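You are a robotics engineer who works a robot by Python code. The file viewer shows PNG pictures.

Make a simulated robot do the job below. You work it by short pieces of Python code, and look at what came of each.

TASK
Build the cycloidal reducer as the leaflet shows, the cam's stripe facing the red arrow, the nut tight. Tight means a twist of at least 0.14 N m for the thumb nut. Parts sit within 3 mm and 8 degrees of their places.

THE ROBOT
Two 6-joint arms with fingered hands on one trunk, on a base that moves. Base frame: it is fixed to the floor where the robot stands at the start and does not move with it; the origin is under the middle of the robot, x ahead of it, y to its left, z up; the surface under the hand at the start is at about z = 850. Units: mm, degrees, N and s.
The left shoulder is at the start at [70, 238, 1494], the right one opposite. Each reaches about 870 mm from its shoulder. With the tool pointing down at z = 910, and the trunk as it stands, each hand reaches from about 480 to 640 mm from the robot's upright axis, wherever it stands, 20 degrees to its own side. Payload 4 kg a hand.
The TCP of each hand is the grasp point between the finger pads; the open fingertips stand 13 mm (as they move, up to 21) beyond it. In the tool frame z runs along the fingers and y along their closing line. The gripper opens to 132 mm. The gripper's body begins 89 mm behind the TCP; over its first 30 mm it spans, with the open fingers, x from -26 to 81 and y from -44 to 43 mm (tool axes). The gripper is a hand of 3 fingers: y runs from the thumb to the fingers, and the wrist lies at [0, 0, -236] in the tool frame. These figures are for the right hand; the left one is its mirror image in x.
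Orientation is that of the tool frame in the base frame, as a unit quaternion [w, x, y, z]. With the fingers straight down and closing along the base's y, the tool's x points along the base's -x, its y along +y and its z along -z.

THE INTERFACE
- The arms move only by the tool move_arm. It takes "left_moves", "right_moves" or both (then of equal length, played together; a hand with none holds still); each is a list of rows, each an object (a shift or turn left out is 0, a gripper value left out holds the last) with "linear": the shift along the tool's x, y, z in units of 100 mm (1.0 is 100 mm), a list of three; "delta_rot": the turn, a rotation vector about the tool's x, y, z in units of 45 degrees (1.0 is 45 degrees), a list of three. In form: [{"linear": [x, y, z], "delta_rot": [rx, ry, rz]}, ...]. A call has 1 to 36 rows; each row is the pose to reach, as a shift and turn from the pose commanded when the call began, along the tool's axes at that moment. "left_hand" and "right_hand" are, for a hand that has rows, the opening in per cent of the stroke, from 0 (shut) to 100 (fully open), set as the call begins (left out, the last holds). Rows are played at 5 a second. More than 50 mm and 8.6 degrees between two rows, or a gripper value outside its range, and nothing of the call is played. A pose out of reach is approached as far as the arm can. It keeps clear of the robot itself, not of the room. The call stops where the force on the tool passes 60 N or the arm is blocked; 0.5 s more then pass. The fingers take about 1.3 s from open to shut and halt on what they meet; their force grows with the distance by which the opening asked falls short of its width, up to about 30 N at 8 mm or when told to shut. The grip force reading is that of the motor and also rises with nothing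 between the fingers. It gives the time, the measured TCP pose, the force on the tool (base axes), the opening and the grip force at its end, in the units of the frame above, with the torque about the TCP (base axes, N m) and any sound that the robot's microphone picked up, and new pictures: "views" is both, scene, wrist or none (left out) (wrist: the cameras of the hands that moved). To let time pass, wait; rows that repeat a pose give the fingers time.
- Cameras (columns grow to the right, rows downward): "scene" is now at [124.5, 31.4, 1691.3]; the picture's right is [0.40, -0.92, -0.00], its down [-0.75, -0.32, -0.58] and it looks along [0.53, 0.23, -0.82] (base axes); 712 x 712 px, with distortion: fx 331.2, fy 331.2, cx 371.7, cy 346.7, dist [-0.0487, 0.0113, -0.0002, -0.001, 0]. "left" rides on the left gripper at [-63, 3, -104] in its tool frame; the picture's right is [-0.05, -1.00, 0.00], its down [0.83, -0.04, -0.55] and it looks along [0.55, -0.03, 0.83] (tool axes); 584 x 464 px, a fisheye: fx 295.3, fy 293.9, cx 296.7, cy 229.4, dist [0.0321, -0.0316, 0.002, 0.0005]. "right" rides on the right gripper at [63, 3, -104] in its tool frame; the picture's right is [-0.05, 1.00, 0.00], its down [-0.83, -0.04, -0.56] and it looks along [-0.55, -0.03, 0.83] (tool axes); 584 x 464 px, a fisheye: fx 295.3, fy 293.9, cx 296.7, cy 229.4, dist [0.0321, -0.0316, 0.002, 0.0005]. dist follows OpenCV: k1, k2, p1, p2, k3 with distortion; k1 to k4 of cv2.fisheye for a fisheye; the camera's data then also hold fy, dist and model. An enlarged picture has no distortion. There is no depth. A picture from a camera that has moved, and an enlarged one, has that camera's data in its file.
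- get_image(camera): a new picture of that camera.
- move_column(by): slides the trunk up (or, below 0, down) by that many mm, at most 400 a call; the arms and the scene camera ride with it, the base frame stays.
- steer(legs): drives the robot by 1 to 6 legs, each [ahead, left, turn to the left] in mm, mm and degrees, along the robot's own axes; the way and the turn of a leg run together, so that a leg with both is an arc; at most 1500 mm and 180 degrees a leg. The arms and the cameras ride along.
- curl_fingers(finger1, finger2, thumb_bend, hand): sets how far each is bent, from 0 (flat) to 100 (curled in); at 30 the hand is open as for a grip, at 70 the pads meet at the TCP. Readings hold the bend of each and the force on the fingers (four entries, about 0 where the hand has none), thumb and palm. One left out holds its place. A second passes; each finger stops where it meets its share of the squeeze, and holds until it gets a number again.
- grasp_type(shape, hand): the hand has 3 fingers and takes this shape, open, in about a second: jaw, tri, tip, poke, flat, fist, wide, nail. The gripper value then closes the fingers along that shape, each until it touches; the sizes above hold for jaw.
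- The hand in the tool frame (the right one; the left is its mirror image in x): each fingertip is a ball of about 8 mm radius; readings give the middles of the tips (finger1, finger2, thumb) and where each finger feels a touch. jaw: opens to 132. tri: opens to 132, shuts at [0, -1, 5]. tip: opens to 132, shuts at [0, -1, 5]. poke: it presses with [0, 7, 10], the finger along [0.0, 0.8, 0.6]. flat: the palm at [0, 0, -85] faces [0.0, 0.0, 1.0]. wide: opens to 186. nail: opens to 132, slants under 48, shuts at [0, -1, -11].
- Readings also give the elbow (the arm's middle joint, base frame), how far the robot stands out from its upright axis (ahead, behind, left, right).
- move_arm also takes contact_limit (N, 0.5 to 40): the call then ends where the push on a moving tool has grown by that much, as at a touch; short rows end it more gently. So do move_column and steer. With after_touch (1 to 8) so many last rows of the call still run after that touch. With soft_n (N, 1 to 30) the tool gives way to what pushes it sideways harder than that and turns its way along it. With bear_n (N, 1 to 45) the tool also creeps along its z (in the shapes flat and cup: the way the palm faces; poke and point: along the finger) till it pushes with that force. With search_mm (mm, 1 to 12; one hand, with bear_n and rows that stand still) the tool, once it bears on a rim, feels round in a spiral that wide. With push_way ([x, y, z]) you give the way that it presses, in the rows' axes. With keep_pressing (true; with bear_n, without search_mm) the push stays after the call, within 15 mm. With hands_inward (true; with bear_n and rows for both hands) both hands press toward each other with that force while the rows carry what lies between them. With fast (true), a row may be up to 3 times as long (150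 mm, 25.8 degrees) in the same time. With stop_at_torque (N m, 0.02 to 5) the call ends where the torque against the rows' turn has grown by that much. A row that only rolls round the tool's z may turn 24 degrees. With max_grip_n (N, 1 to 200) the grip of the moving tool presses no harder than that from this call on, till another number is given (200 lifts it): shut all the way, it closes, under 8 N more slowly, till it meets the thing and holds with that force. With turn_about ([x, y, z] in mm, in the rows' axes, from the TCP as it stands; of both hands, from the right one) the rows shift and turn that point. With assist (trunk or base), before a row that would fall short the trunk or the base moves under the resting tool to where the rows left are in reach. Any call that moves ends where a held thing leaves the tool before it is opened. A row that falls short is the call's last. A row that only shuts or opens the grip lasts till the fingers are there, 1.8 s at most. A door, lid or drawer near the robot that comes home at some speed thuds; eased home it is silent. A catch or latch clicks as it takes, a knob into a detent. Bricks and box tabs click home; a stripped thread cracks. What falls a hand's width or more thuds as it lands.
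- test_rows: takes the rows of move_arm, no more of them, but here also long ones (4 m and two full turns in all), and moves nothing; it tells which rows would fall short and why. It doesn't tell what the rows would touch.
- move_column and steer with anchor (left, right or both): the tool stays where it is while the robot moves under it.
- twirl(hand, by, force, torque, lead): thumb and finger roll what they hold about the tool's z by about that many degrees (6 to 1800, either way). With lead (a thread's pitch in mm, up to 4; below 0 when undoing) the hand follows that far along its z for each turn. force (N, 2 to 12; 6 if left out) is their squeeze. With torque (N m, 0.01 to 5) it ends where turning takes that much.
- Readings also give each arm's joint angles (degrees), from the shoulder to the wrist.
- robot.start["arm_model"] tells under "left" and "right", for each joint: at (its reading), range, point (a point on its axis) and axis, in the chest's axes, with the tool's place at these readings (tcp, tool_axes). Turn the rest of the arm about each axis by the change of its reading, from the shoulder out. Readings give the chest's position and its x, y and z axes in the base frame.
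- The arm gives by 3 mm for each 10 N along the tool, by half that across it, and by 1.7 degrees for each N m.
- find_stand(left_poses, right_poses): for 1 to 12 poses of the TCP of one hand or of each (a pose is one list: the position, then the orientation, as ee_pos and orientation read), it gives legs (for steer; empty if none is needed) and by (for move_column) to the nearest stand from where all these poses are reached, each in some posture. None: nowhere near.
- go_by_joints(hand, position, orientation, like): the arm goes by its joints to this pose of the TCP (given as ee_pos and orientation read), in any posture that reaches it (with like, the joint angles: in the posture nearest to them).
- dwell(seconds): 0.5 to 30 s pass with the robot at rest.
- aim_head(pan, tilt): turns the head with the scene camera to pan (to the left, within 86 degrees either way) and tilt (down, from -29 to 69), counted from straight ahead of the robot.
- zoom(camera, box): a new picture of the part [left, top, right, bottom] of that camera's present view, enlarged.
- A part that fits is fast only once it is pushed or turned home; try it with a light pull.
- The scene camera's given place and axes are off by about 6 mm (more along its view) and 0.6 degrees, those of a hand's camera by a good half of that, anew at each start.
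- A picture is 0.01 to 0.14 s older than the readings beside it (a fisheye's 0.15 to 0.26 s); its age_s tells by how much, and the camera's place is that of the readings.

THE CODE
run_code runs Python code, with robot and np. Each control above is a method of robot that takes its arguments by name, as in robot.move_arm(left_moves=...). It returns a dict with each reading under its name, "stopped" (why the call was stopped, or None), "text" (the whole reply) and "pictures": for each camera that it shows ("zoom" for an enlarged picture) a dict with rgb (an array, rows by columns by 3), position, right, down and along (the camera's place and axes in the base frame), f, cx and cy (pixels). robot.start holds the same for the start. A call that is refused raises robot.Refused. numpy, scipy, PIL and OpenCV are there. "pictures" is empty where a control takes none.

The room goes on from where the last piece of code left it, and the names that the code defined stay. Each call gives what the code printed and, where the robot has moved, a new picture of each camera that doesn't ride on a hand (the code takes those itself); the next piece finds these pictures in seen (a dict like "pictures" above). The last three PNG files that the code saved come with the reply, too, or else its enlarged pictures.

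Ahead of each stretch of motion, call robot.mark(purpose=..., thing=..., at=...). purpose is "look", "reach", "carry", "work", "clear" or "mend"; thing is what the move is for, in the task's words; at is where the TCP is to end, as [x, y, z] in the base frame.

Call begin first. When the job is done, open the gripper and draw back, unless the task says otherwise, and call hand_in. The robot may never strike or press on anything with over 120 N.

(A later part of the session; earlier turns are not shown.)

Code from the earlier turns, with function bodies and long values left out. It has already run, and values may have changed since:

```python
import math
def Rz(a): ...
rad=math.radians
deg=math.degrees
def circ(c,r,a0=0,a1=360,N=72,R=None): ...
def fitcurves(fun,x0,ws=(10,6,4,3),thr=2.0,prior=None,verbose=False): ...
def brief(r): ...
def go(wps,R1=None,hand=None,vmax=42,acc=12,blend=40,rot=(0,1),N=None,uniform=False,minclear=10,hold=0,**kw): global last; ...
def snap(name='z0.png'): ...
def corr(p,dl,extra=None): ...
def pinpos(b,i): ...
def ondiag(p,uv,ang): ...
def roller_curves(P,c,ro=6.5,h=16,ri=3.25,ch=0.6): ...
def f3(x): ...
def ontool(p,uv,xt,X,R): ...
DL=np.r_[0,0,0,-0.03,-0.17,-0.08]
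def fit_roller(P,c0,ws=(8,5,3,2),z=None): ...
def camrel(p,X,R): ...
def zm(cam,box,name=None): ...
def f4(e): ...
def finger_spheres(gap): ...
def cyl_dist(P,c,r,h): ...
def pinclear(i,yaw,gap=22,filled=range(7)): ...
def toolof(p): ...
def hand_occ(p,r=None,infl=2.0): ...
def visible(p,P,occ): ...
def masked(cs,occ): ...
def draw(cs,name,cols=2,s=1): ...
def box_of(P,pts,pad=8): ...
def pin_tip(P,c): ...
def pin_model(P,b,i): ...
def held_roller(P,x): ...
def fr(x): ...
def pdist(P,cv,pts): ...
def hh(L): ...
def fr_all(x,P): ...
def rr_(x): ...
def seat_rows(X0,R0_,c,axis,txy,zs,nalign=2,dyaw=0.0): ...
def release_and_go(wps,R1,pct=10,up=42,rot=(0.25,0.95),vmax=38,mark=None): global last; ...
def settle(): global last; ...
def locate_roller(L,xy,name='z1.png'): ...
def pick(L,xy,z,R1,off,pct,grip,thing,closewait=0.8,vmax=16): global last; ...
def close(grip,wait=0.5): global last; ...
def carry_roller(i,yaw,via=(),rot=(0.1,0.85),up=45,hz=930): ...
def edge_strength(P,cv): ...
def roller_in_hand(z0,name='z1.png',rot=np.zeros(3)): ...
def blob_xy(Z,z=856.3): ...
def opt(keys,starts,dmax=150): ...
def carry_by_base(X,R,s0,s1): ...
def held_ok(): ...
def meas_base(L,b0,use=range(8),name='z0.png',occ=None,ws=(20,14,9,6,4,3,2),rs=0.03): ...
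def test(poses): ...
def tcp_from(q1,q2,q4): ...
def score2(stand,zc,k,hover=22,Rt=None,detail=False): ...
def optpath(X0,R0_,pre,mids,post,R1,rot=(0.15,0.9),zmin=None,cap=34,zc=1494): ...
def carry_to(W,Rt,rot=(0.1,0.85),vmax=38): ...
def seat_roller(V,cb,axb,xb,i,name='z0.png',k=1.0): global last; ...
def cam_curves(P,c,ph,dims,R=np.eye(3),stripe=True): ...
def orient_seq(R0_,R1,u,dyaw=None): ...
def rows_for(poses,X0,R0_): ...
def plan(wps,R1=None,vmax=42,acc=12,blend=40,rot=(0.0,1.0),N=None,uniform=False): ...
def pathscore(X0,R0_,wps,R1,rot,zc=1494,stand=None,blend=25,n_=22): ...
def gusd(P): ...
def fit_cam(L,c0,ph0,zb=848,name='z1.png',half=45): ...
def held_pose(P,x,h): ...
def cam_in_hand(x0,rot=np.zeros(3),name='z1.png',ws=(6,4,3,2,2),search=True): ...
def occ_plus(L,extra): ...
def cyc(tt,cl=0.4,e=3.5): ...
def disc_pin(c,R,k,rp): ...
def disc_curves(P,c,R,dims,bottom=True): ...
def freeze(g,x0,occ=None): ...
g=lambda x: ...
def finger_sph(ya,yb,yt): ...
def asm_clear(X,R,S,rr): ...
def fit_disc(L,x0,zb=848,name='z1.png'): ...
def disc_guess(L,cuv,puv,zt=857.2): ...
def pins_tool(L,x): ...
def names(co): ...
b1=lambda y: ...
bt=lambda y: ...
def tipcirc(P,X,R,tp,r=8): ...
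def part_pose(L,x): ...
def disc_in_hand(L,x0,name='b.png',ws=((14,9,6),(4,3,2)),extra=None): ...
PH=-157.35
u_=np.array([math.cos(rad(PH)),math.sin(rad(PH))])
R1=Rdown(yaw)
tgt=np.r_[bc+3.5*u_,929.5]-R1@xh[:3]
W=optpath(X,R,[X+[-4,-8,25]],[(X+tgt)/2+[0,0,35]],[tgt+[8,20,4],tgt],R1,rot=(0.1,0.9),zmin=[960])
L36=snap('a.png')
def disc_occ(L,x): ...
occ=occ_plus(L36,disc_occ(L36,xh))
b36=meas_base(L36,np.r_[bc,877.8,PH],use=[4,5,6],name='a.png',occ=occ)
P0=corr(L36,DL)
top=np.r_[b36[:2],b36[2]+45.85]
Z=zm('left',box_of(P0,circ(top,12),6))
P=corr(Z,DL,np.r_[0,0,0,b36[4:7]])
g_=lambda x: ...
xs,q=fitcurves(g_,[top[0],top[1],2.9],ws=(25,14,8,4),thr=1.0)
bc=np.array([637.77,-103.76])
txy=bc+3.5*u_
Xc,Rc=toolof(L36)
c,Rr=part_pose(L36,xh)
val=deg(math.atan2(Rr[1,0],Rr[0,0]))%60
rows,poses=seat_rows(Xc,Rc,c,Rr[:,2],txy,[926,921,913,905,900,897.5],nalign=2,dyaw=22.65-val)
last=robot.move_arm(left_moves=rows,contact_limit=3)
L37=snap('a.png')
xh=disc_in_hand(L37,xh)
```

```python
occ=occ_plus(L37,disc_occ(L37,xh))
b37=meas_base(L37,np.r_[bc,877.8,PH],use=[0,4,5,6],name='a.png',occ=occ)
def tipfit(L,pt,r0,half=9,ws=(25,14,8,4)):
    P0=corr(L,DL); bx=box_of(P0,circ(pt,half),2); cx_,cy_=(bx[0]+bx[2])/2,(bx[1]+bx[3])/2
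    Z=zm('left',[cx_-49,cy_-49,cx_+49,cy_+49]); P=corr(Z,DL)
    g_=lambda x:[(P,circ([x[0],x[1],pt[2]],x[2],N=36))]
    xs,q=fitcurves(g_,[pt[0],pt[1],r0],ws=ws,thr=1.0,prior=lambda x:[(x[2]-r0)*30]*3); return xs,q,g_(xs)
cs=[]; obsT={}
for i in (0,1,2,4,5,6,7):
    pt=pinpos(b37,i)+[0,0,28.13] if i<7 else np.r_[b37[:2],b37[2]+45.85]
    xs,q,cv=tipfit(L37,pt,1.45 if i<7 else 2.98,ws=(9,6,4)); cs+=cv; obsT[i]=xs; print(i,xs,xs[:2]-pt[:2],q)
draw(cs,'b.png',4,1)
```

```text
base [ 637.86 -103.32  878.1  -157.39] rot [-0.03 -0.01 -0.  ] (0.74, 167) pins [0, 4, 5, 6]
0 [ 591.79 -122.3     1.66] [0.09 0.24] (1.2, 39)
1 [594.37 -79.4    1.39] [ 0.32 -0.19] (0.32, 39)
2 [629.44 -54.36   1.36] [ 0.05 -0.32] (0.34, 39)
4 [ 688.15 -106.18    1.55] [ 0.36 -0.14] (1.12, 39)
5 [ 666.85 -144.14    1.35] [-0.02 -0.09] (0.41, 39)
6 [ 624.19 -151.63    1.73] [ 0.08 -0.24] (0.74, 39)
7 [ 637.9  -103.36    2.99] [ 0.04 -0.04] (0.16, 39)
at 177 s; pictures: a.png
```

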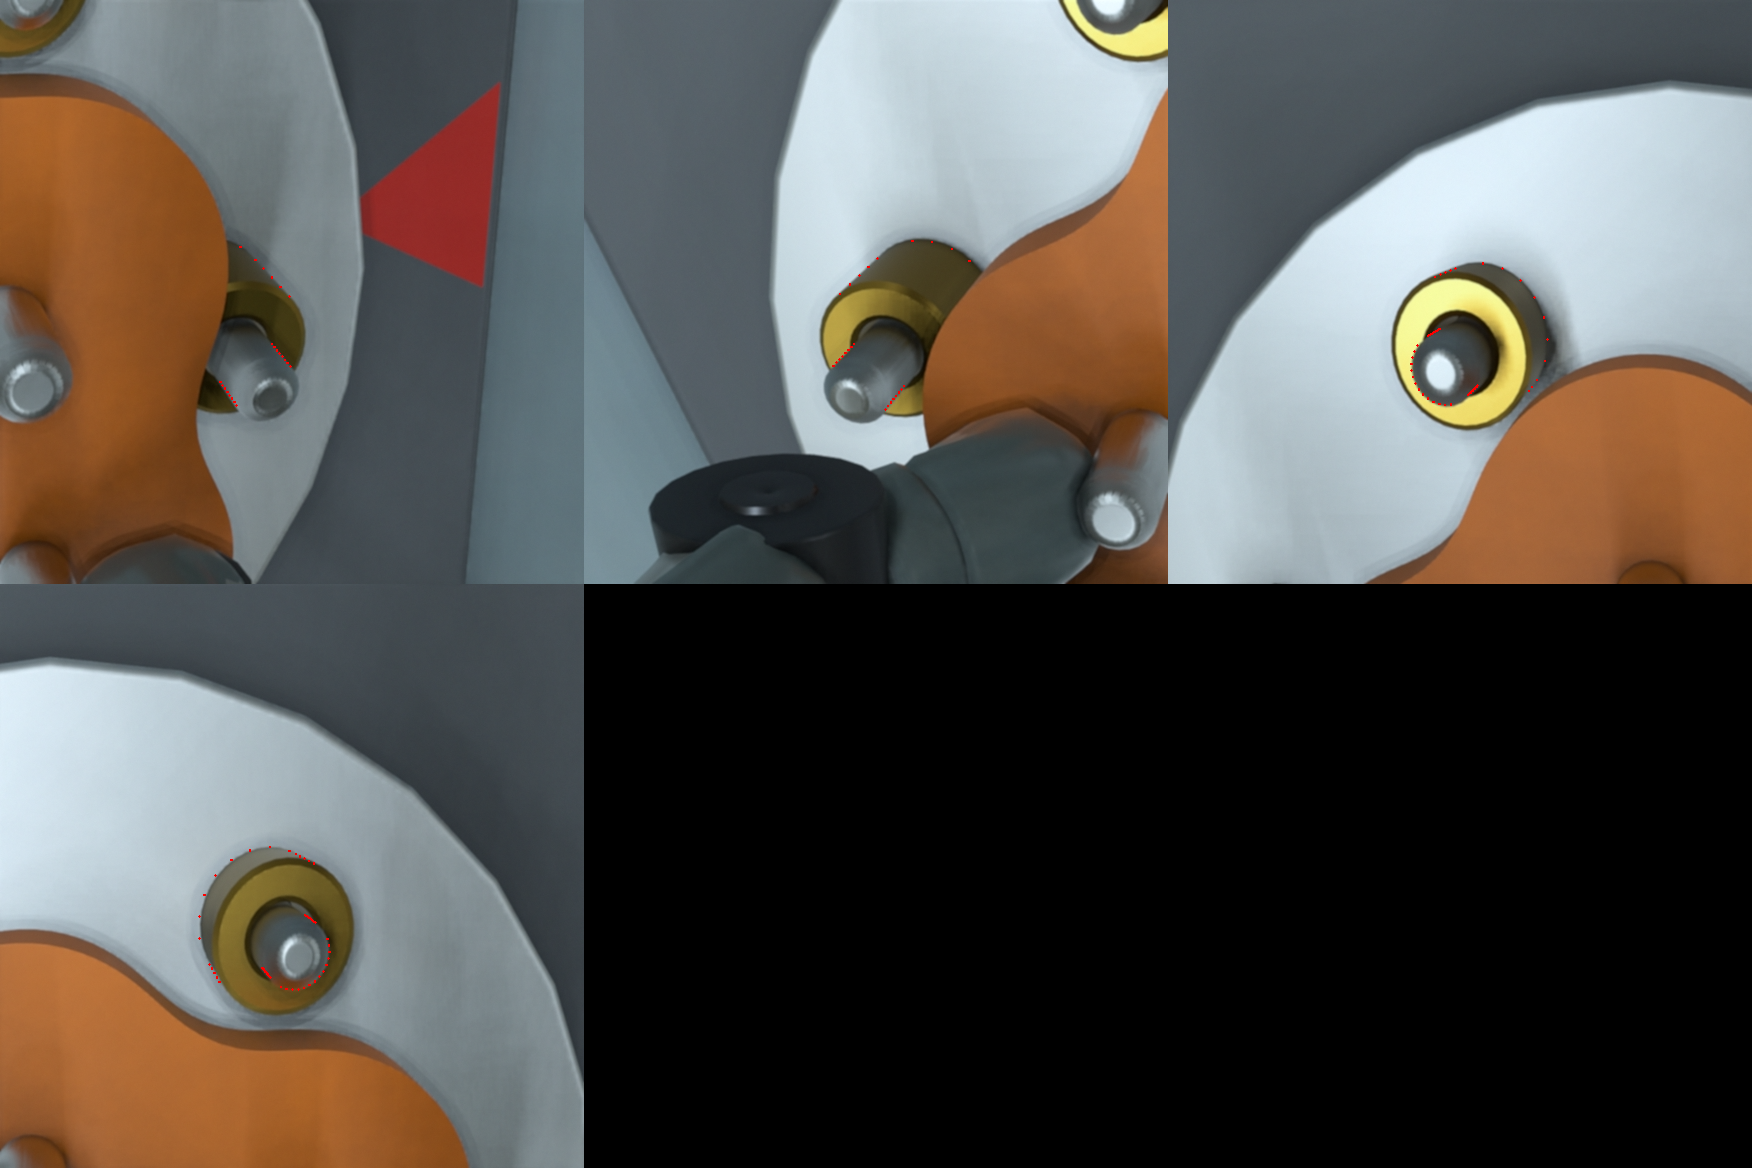

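```python
bc=np.array([637.9,-103.38]); zb=b37[2]
P0=corr(L37,DL); Z=zm('left',box_of(P0,circ(np.r_[bc+3.5*u_,zb+14],22),4)); P=corr(Z,DL)
def stripe(x):
    e=np.array([math.cos(rad(x[0])),math.sin(rad(x[0])),0]); nn=np.array([-e[1],e[0],0]); o=np.r_[bc,zb+10.0]
    ss=np.linspace(9.3,12.5,10)
    out=[(P,o+np.outer(ss,e)+nn*x[1]),(P,o+np.outer(ss+1.5,e)-nn*x[1])]
    return out
xs,q=fitcurves(stripe,[PH,2.0],ws=(14,8,4),thr=1.0); print(xs,q)
e=np.array([math.cos(rad(xs[0])),math.sin(rad(xs[0]))])
draw(stripe(xs)+[(P,circ(np.r_[bc+3.5*e,zb+10],14,N=90)),(P,circ(np.r_[bc,zb+36],8,N=60))],'a.png',1,2)
```

```text
[-156.53    2.02] (0.07, 20)
at 177 s; pictures: a.png
```

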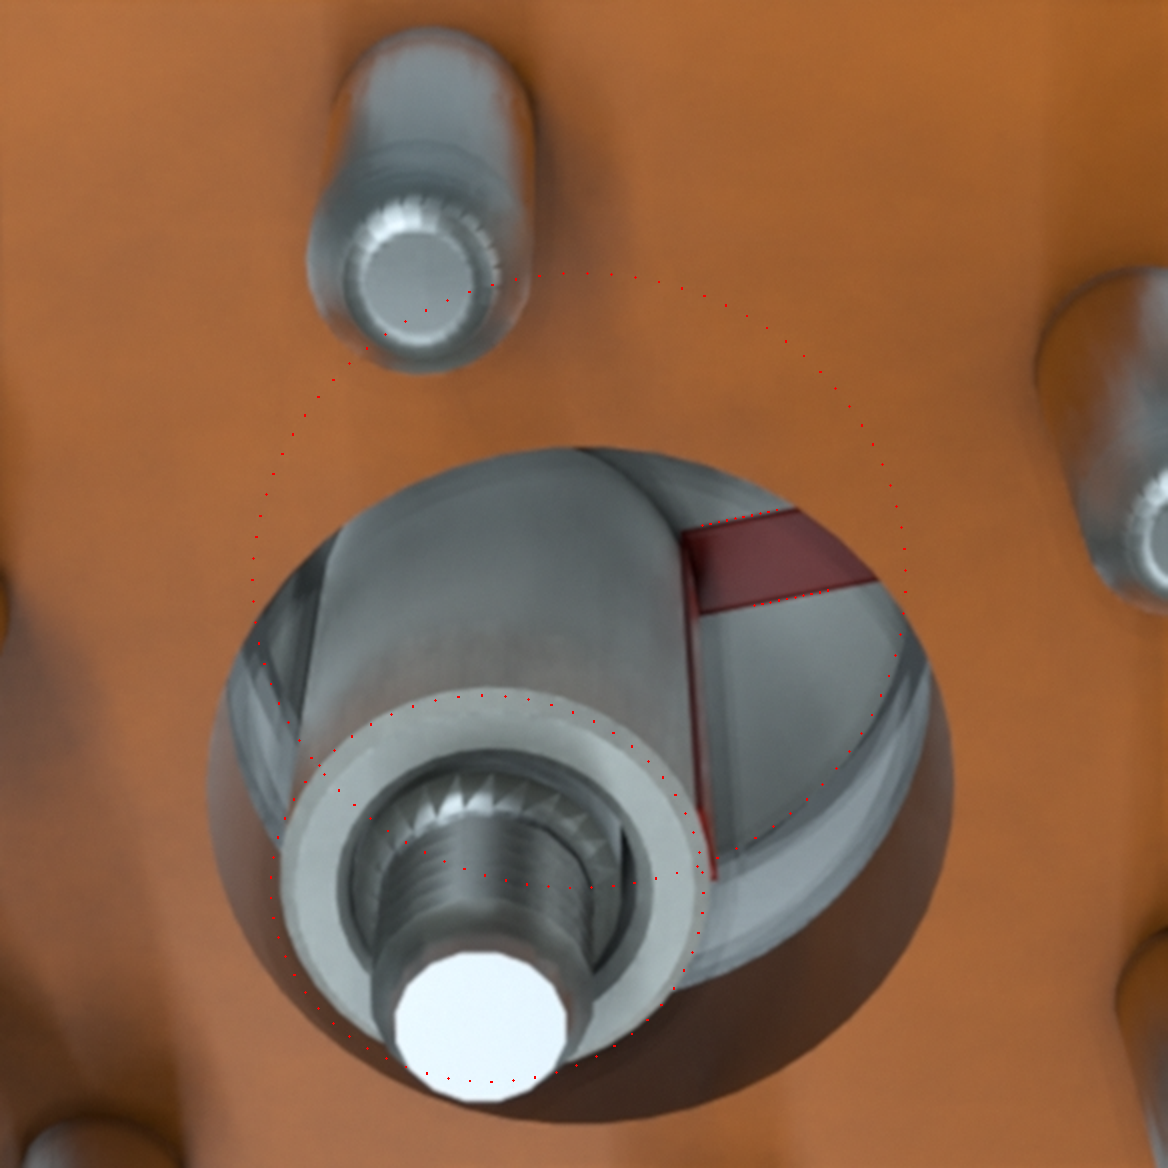

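```python
Xc,Rc=toolof(L37); c,Rr=part_pose(L37,xh); val=deg(math.atan2(Rr[1,0],Rr[0,0]))%60
txy=np.array([634.6,-104.78])
rows,poses=seat_rows(Xc,Rc,c,Rr[:,2],txy,[896,893.5,891,888.5,886,883,880,878,876.5],nalign=1,dyaw=22.6-val)
robot.mark(purpose='carry',thing='orange cycloidal disc',at=[float(v) for v in poses[-1][0]])
last=robot.move_arm(left_moves=rows,contact_limit=3); brief(last)
L38=snap('a.png'); xh2=disc_in_hand(L38,xh)
```

```text
t 178.7 pos [ 635.9 -100.9  919.5] yaw -82.3 tilt [0.75 0.86] F [0.6, 1.1, 0.6] T [0.01, 0.05, 0.0] gap 55.9 grip 4.9 ff [2.9, 2.1, 0.1, 0.1, 4.7, 0.0] tips [[-11.9, 33.1, 5.0], [12.4, 27.7, 7.4], [0.2, -37.5, 3.7]] zc 1492.7 STOP stopped in row 5 (left hand): the force on the tool changed by as much as was asked; the commanded pose now lies on the row's line, as far along as the tool got
   | left_touch: [[-11.8, 27.4, 6.0], [11.4, 21.0, 6.2], [0.5, -30.6, 3.5]]
   | left joints allow a turn about the tool's z of: [200.0, -140.0]
   | stopped in row 5 (left hand): the force on the tool changed by as much as was asked; the commanded pose now lies on the row's line, as far along as the tool got
disc in hand [ -5.82  -3.16  28.3  104.38   2.46  -3.36] (0.46, 374) | centre [ 633.49 -105.68  892.05] valley 21.91 axis tilt [1.19 2.81]
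at 179 s; pictures: scene, a.png, b.png
```

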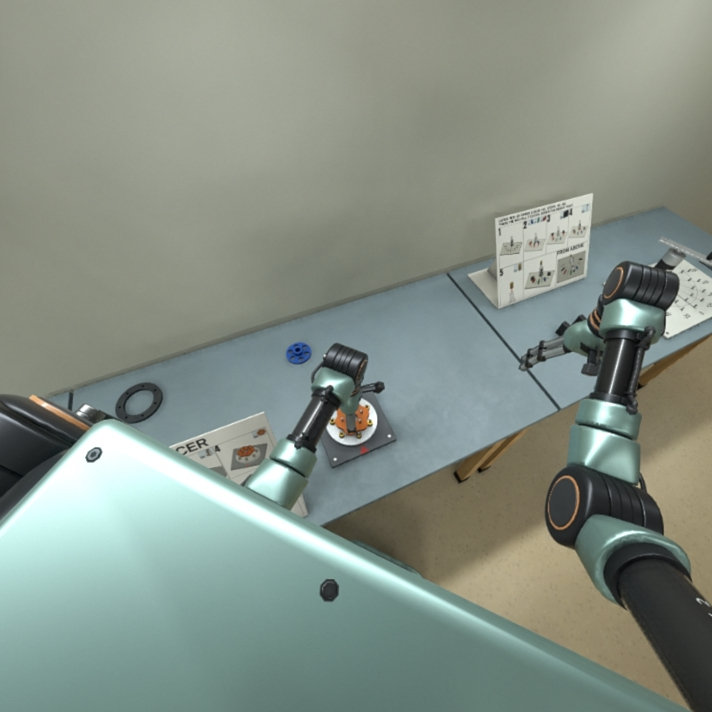

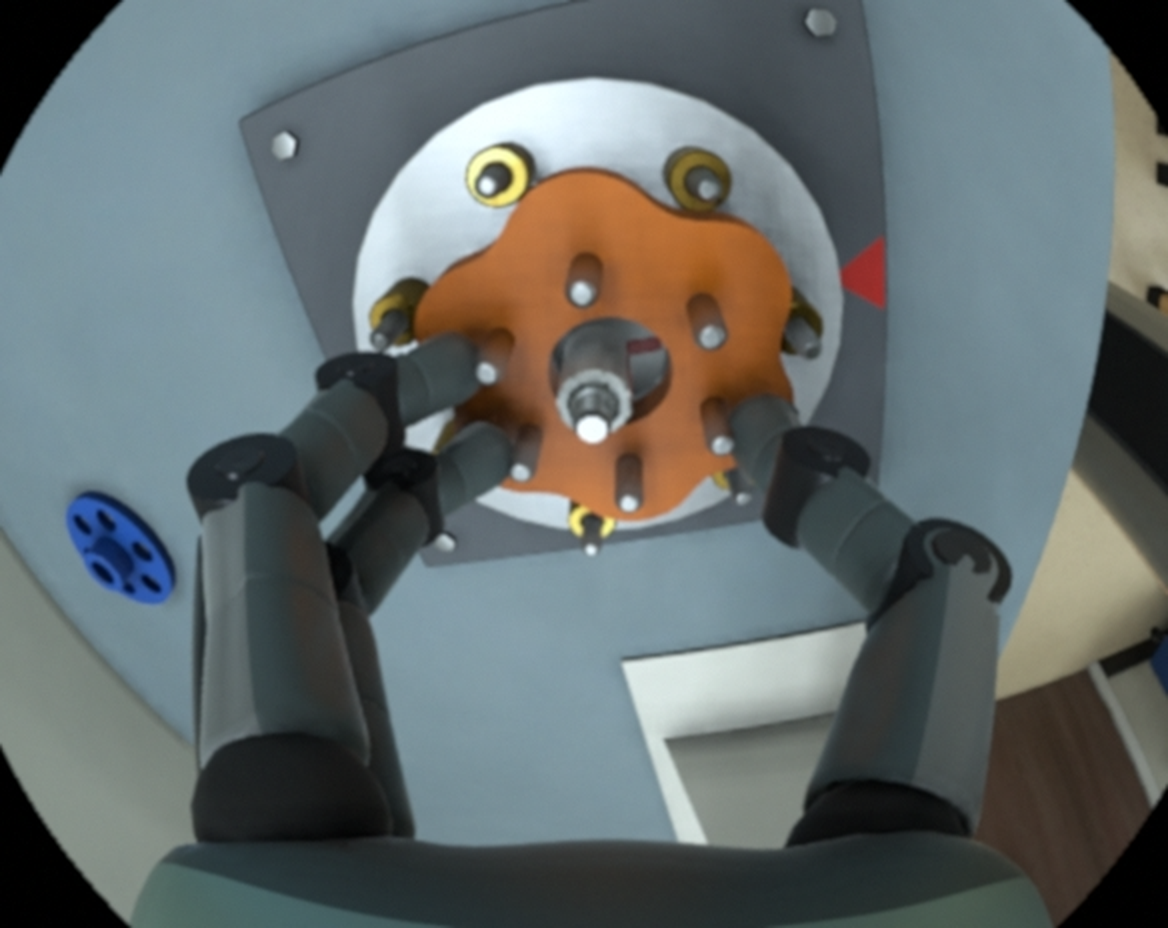

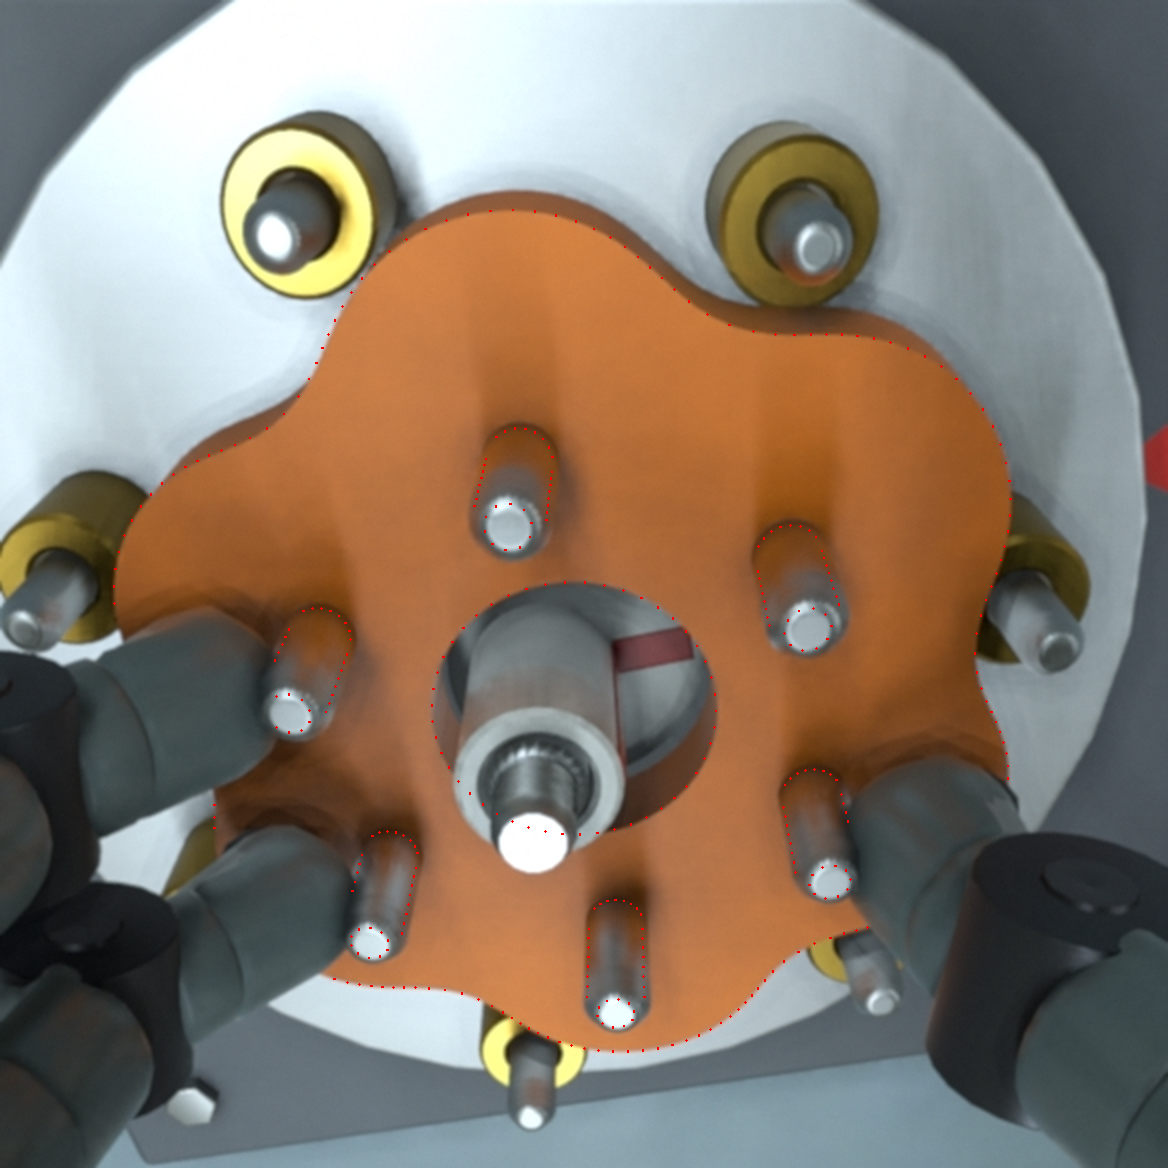

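```python
settle(); brief(last)
L38=snap(None); xh2=disc_in_hand(L38,xh2,name='c.png')
occ=occ_plus(L38,disc_occ(L38,xh2))
b38=meas_base(L38,np.r_[bc,878.0,PH],use=[0,4,5,6],name=None,occ=occ)
xs,q,cv=tipfit(L38,np.r_[b38[:2],b38[2]+45.85],2.98,ws=(14,9,6,4)); print(xs,q)
c,Rr=part_pose(L38,xh2)
def gaps(c,Rr,b,rol=None):
    pr,nr=cyc(np.linspace(0,2*np.pi,1440,endpoint=False),0.43); out=[]
    for i in range(7):
        p=pinpos(b,i)[:2] if rol is None or i not in rol else rol[i]
        bot=pr@Rr.T+c; j=np.argmin(np.linalg.norm(bot[:,:2]-p,axis=1)); zb_=bot[j,2]-b[2]
        s=np.clip((16.5-zb_),0,10.47); mid=bot+s*Rr[:,2]
        out.append([np.linalg.norm(bot[:,:2]-p,axis=1).min()-7,np.linalg.norm(mid[:,:2]-p,axis=1).min()-7,zb_])
    return np.array(out)
print(gaps(c,Rr,b38))
P0=corr(L38,DL); cs=[]; rol={}
for i in (0,2,4,5,6):
    pt=pinpos(b38,i)+[0,0,16.5]; bx=box_of(P0,circ(pt,9),2); cx_,cy_=(bx[0]+bx[2])/2,(bx[1]+bx[3])/2
    Z=zm('left',[cx_-49,cy_-49,cx_+49,cy_+49]); P=corr(Z,DL)
    o2=occ_plus(L38,disc_occ(L38,xh2)+[(pinpos(b38,i)+[0,0,z_],3.4) for z_ in np.arange(18,28,1.5)])
    g_=lambda x:[(P,circ([x[0],x[1],pt[2]],6.5,N=60))]
    f_=freeze(g_,pt[:2],o2); xs,q=fitcurves(f_,pt[:2],ws=(5,4,3),thr=1.0); rol[i]=xs; print(i,xs-pt[:2],q); cs+=f_(xs)+[(P,cyc(np.linspace(0,2*np.pi,720),0.43)[0]@Rr.T+c)]
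draw(cs,'a.png',3,1)
```

```text
t 179.2 pos [ 635.7 -100.9  919.5] yaw -82.3 tilt [0.75 0.86] F [0.2, 0.2, -0.6] T [-0.03, 0.06, -0.04] gap 56.2 grip 4.6 ff [2.8, 2.1, 0.0, 0.1, 4.6, 0.1] tips [[-11.9, 33.1, 5.0], [12.4, 27.7, 7.4], [0.2, -37.5, 3.7]] zc 1492.8  
   | left_mean force: [0.28, 0.53, 0.04]
   | left_touch: [[-12.6, 25.7, 6.0], [11.3, 20.9, 5.4], [-0.5, -30.3, 3.8]]
   | right_mean force: [0.26, -0.07, -0.13]
disc in hand [ -5.81  -3.3   28.19 104.46   2.57  -3.36] (0.48, 374) | centre [ 633.17 -105.71  892.14] valley 22.01 axis tilt [1.24 2.83]
base [ 636.73 -102.84  878.23 -157.45] rot [-0.02 -0.01 -0.01] (0.8, 161) pins [0, 4, 5, 6]
[ 636.83 -102.98    2.97] (0.21, 39)
[[-0.48 -0.43 15.35]
 [ 1.38  1.3  13.7 ]
 [ 1.9   1.66 11.91]
 [ 1.7   1.45 11.55]
 [ 1.02  0.92 12.98]
 [ 0.12  0.13 15.05]
 [-0.77 -0.75 16.09]]
0 [ 0.16 -0.33] (0.68, 29)
2 [ 0.28 -0.73] (1.26, 33)
4 [-0.22 -0.43] (0.42, 28)
5 [ 0.11 -0.07] (0.88, 56)
6 [-0.22 -0.07] (0.82, 52)
at 185 s; pictures: scene, c.png, a.png
```

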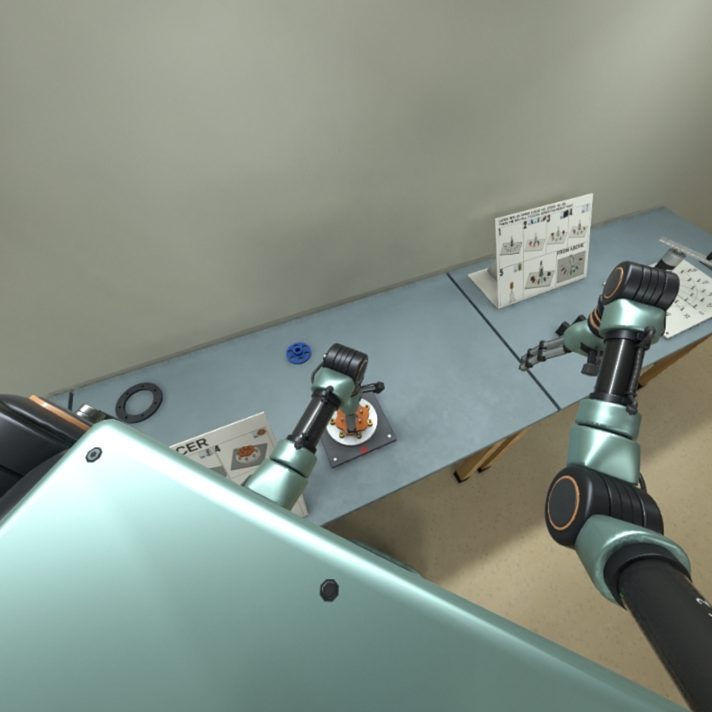

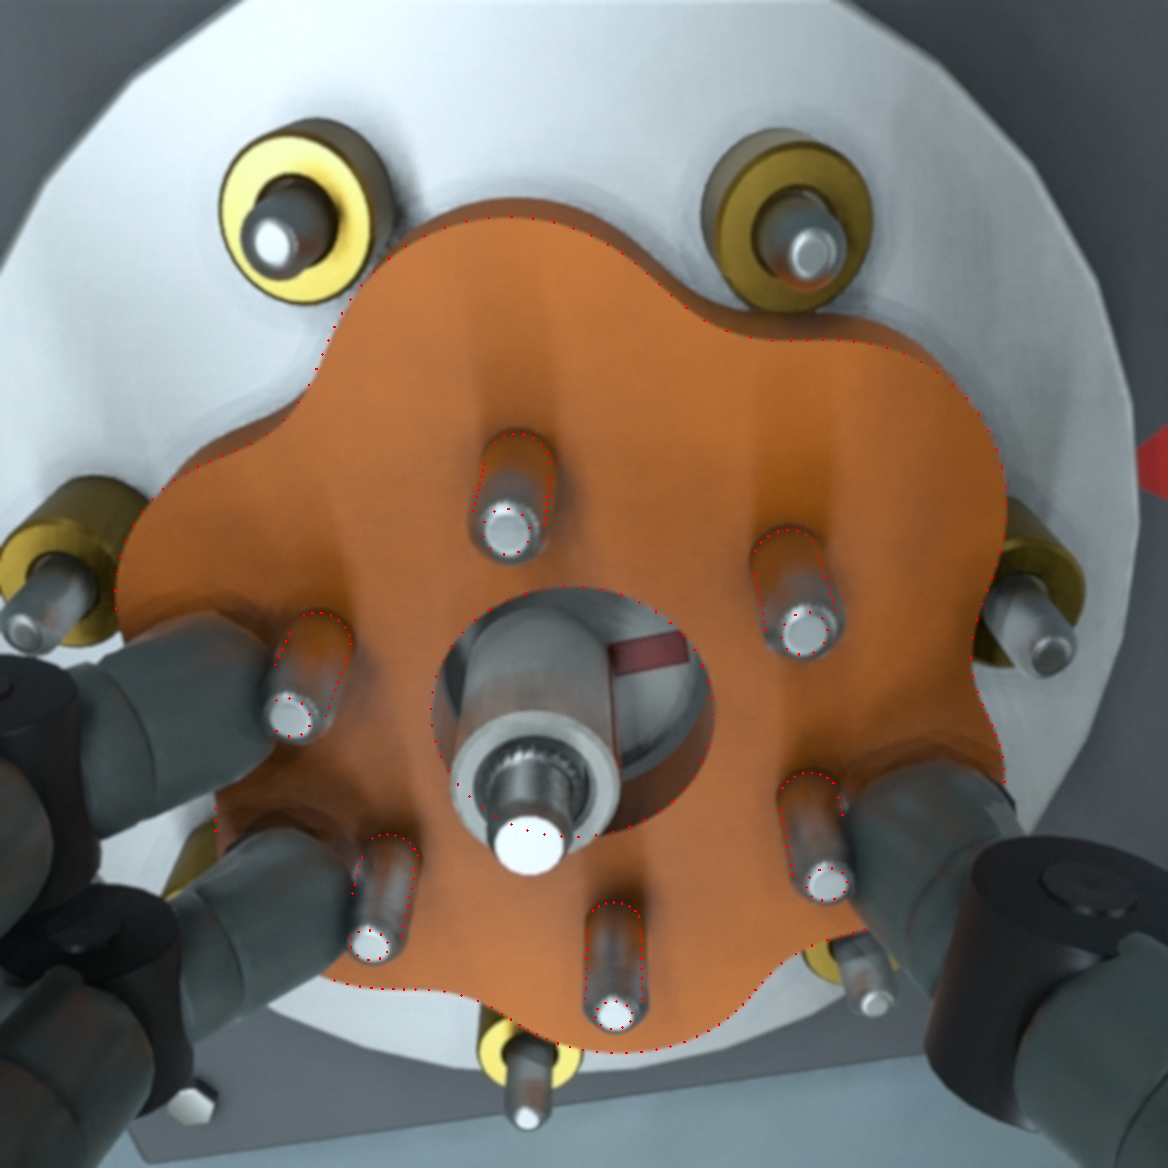

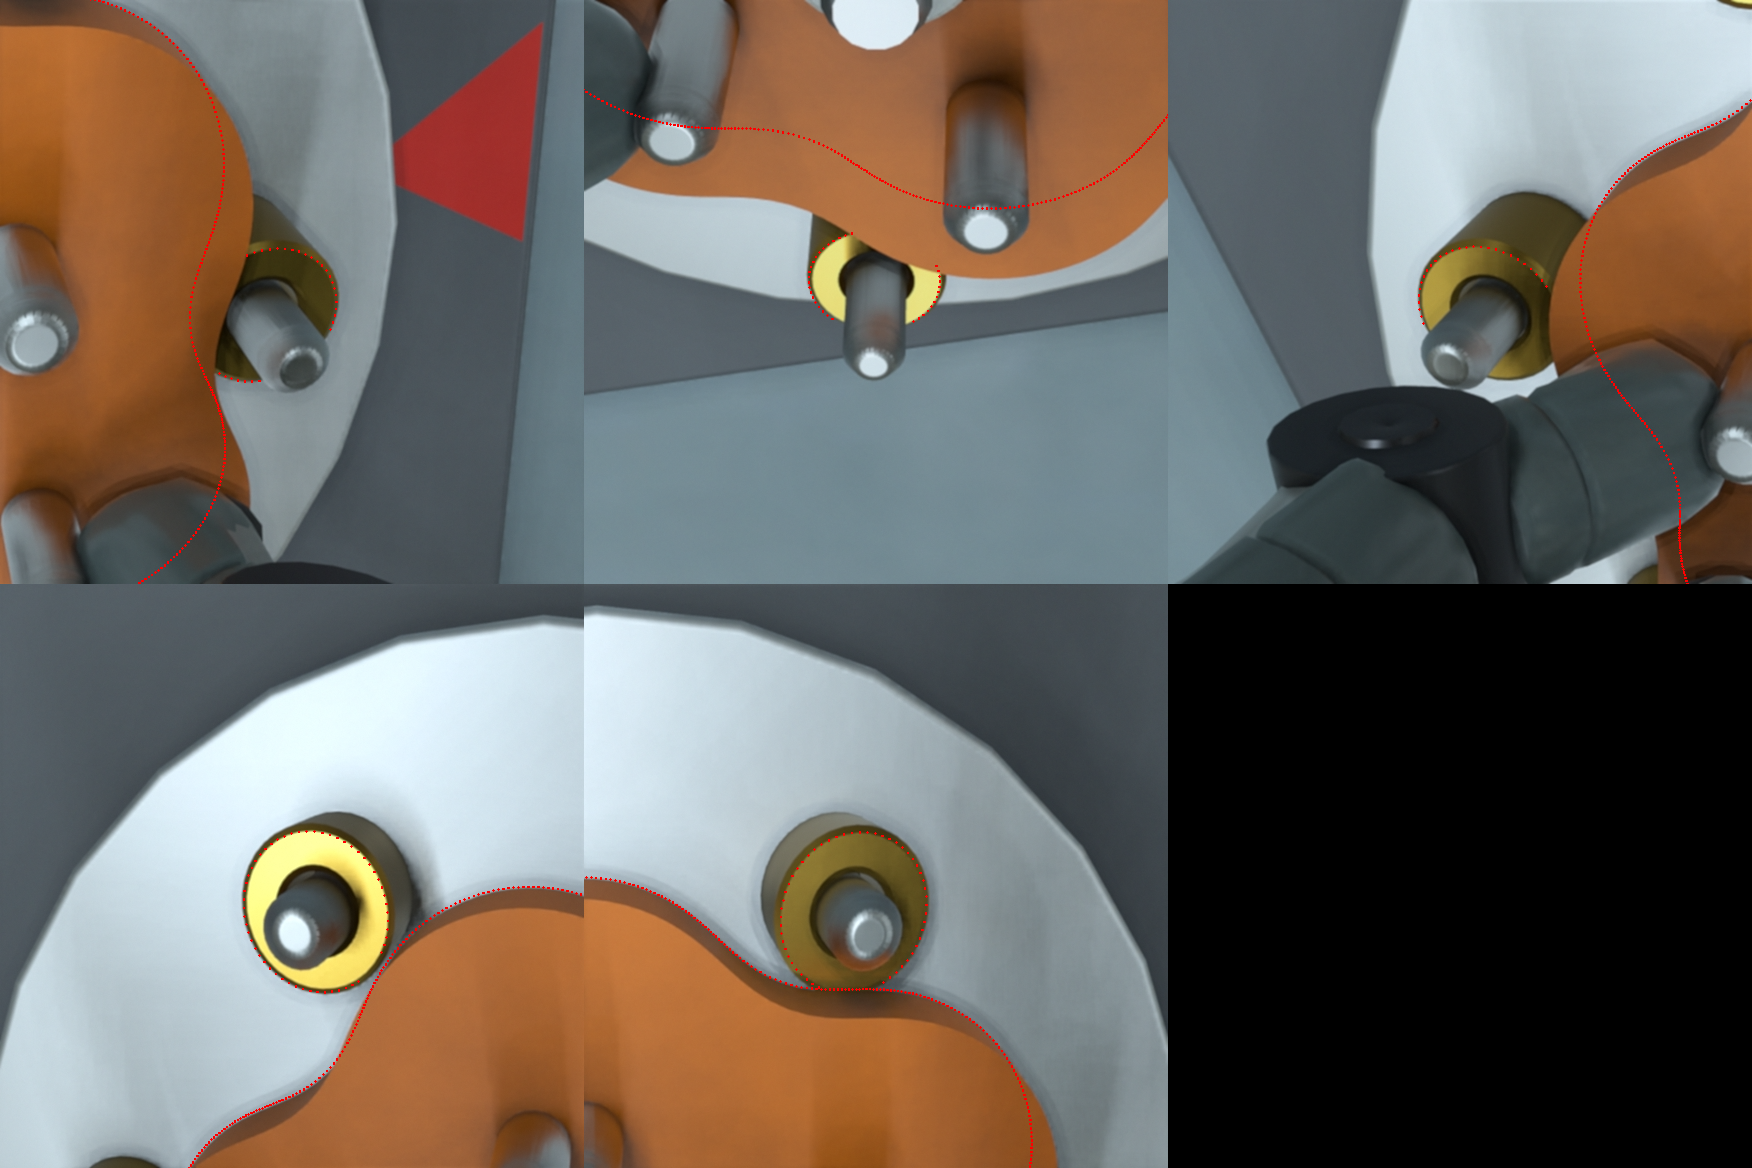

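```python
Xc,Rc=toolof(L38); Q=Rz(rad(0.55)); 
d=np.array([0.35,1.25,0.0])
poses=[(c+d*s+[0,0,dz]+Rz(rad(0.55*s))@(Xc-c),Rz(rad(0.55*s))@Rc) for s,dz in ((0.6,0.6),(1.0,0.6))]
robot.mark(purpose='mend',thing='orange cycloidal disc',at=[float(v) for v in poses[-1][0]])
last=robot.move_arm(left_moves=rows_for(poses,Xc,Rc)); brief(last)
settle(); brief(last)
L39=snap(None); Zs={}
xh2=disc_in_hand(L39,xh2,name='c.png')
occ=occ_plus(L39,disc_occ(L39,xh2))
b39=meas_base(L39,b38[:4],use=[0,4,5,6],name=None,occ=occ)
xs,q,cv=tipfit(L39,np.r_[b39[:2],b39[2]+45.85],2.98,ws=(14,9,6,4)); print(xs,q)
c,Rr=part_pose(L39,xh2); print(c[:2]-b39[:2]-3.5*u_, c[2]-b39[2]); print(gaps(c,Rr,b39))
```

```text
t 186.1 pos [635.4 -99.5 921.6] yaw -81.8 tilt [0.74 1.03] F [-0.7, 0.7, -1.4] T [0.0, 0.0, -0.01] gap 56.2 grip 4.8 ff [2.4, 2.1, 0.0, 0.0, 4.8, 0.0] tips [[-11.9, 33.1, 5.0], [12.4, 27.7, 7.4], [0.2, -37.5, 3.7]] zc 1492.7  
   | left_touch: [[-12.2, 27.3, 6.2], [11.2, 20.9, 6.0], [-0.4, -29.6, 4.1]]
   | left joints allow a turn about the tool's z of: [200.0, -140.0]
t 186.6 pos [635.5 -99.5 921.7] yaw -81.8 tilt [0.74 1.03] F [0.3, 0.1, -0.8] T [-0.02, 0.0, -0.02] gap 56.2 grip 4.5 ff [2.4, 2.0, 0.0, 0.0, 4.7, 0.0] tips [[-11.9, 33.1, 5.0], [12.4, 27.7, 7.4], [0.2, -37.5, 3.7]] zc 1492.7  
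   | left_mean force: [-0.06, 0.37, -1.11]
   | left_touch: [[-12.1, 27.1, 5.9], [11.4, 20.9, 6.5], [0.4, -29.8, 4.8]]
   | right_mean force: [-0.01, 0.18, -0.41]
disc in hand [ -5.54  -3.25  28.54 104.48   2.1   -2.35] (0.49, 375) | centre [ 634.01 -103.99  892.43] valley 22.71 axis tilt [0.89 1.74]
base [ 637.62 -102.75  878.29 -157.3 ] rot [-0.02 -0.01 -0.  ] (0.84, 170) pins [0, 4, 5, 6]
[ 637.68 -102.83    2.98] (0.18, 39)
[-0.38  0.11] 14.144984678587207
[[ 0.13  0.17 15.18]
 [ 0.15  0.1  14.13]
 [ 0.44  0.32 12.94]
 [ 0.68  0.56 12.64]
 [ 0.8   0.74 13.49]
 [ 0.8   0.81 14.81]
 [ 0.63  0.66 15.52]]
at 187 s; pictures: scene, c.png
```

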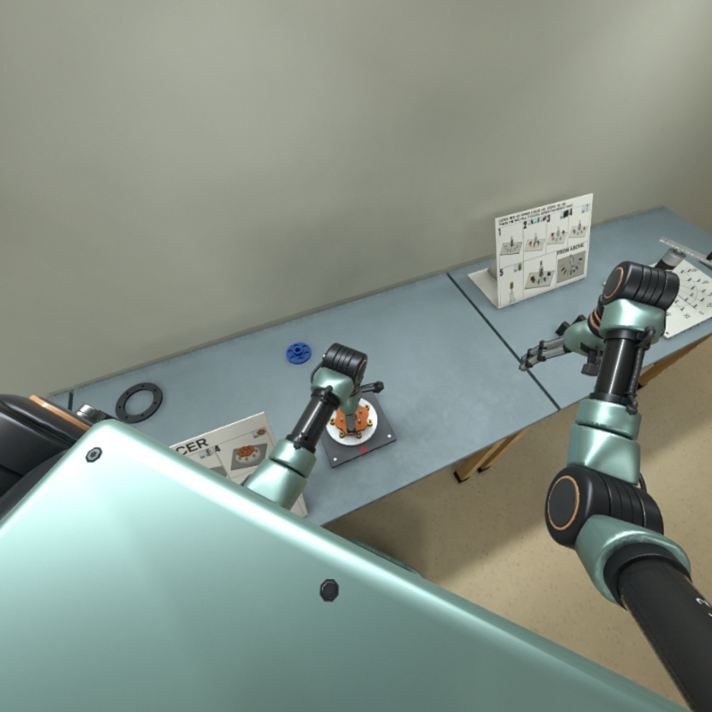

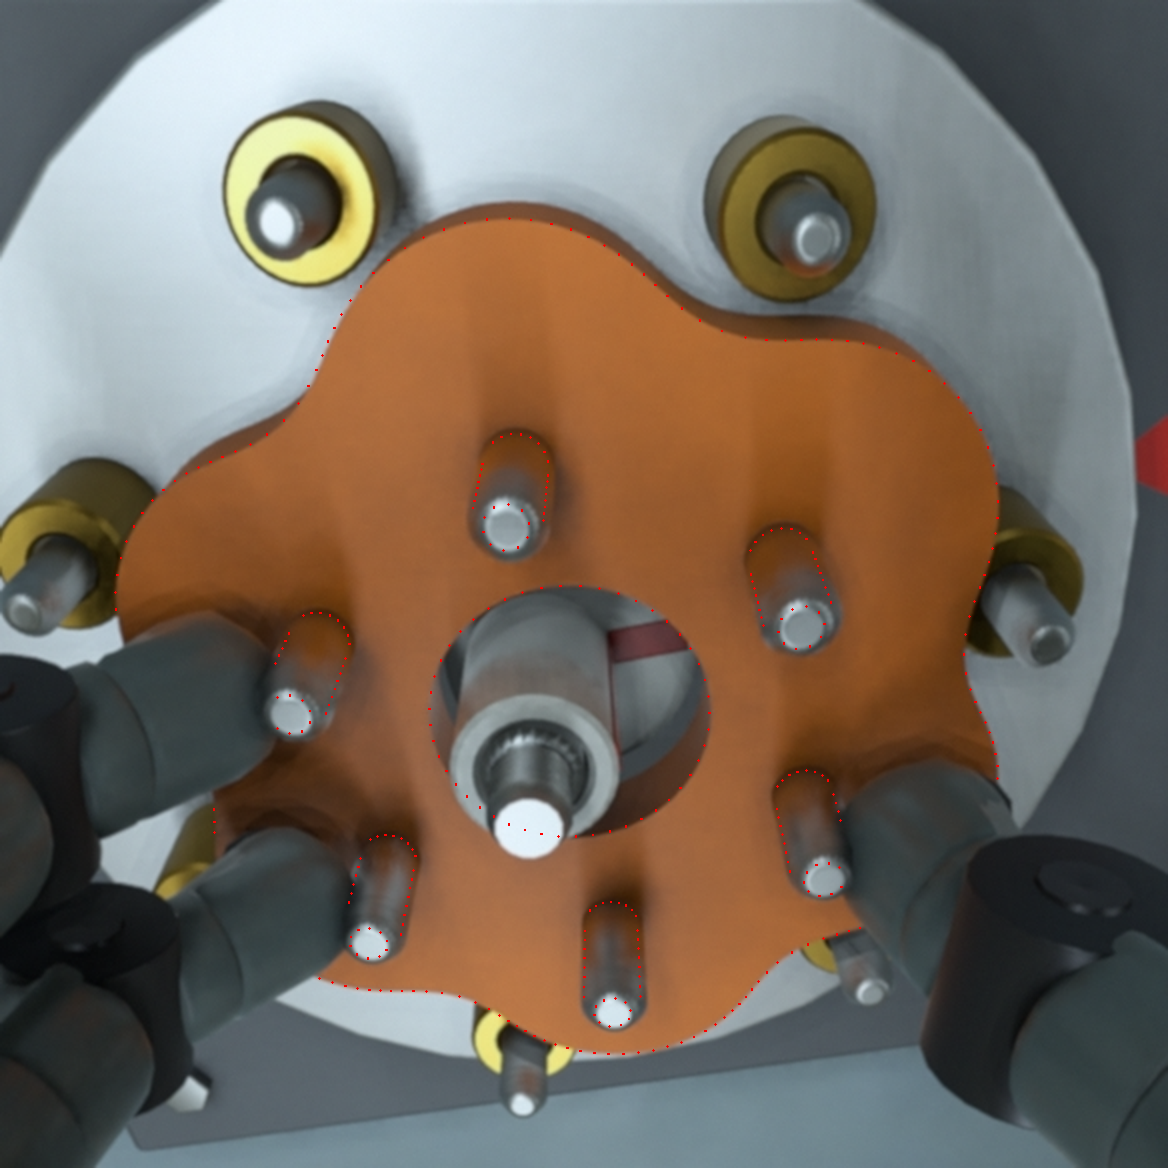

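```python
Xc,Rc=toolof(L39); zb=b39[2]
rows,poses=seat_rows(Xc,Rc,c,Rr[:,2],c[:2]+[0.25,-0.12],[zb+h for h in (13,11.5,10,8,5.5,3,0.5,-1.5)],nalign=2,dyaw=0.0)
print(robot.test_rows(left_moves=rows)['text'][:300])
robot.mark(purpose='carry',thing='orange cycloidal disc',at=[float(v) for v in poses[-1][0]])
last=robot.move_arm(left_moves=rows,contact_limit=3); brief(last)
settle(); brief(last)
L40=snap(None)
xh2=disc_in_hand(L40,xh2,name='c.png')
occ=occ_plus(L40,disc_occ(L40,xh2))
b40=meas_base(L40,b39[:4],use=[0,4,5,6],name=None,occ=occ)
c,Rr=part_pose(L40,xh2); print(c[:2]-b40[:2]-3.5*u_, c[2]-b40[2]); print(gaps(c,Rr,b40))
```

```text
every row is in reach
left fingertips at the last pose, as now bent (base frame): [[670.0, -108.0, 900.0], [661.0, -85.0, 900.0], [599.0, -106.0, 900.0]]
t 188.4 pos [ 636.7 -101.1  914.5] yaw -81.7 tilt [1.67 2.8 ] F [0.0, 0.2, -0.3] T [0.03, 0.03, 0.0] gap 56.0 grip 4.9 ff [2.6, 2.3, 0.0, 0.0, 5.0, 0.1] tips [[-11.9, 33.1, 5.0], [12.4, 27.7, 7.4], [0.2, -37.5, 3.7]] zc 1492.7 STOP stopped in row 6 (left hand): the force on the tool changed by as much as was asked; the commanded pose now lies on the row's line, as far along as the tool got
   | left_touch: [[-13.5, 27.0, 5.7], [11.1, 19.9, 5.7], [0.0, -29.4, 2.9]]
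   | left joints allow a turn about the tool's z of: [200.0, -140.0]
   | stopped in row 6 (left hand): the force on the tool changed by as much as was asked; the commanded pose now lies on the row's line, as far along as the tool got
t 188.9 pos [ 636.6 -101.   914.5] yaw -81.7 tilt [1.67 2.8 ] F [-0.7, -0.2, 0.9] T [-0.03, 0.03, -0.03] gap 56.0 grip 5.1 ff [2.7, 2.3, 0.1, 0.0, 5.0, 0.0] tips [[-11.9, 33.1, 5.0], [12.4, 27.7, 7.4], [0.2, -37.5, 3.7]] zc 1492.8  
   | left_mean force: [-0.14, 0.25, 0.52]
   | left_touch: [[-13.5, 27.0, 5.2], [11.3, 20.0, 5.8], [0.2, -29.5, 3.6]]
   | right_mean force: [-0.13, 0.27, 0.07]
disc in hand [ -5.38  -3.48  28.11 104.39   2.09  -1.85] (0.47, 377) | centre [ 634.45 -104.8   887.34] valley 22.60 axis tilt [ 0.06 -0.63]
base [ 637.51 -103.02  878.33 -157.38] rot [-0.04 -0.01 -0.01] (0.73, 159) pins [0, 4, 5, 6]
[ 0.18 -0.44] 9.0081985555978
[[ 0.41  0.38  8.89]
 [ 0.89  0.96  9.26]
 [ 0.81  0.88  9.49]
 [ 0.58  0.62  9.35]
 [ 0.3   0.3   8.94]
 [ 0.06  0.01  8.6 ]
 [-0.02 -0.11  8.59]]
at 189 s; pictures: scene, c.png
```

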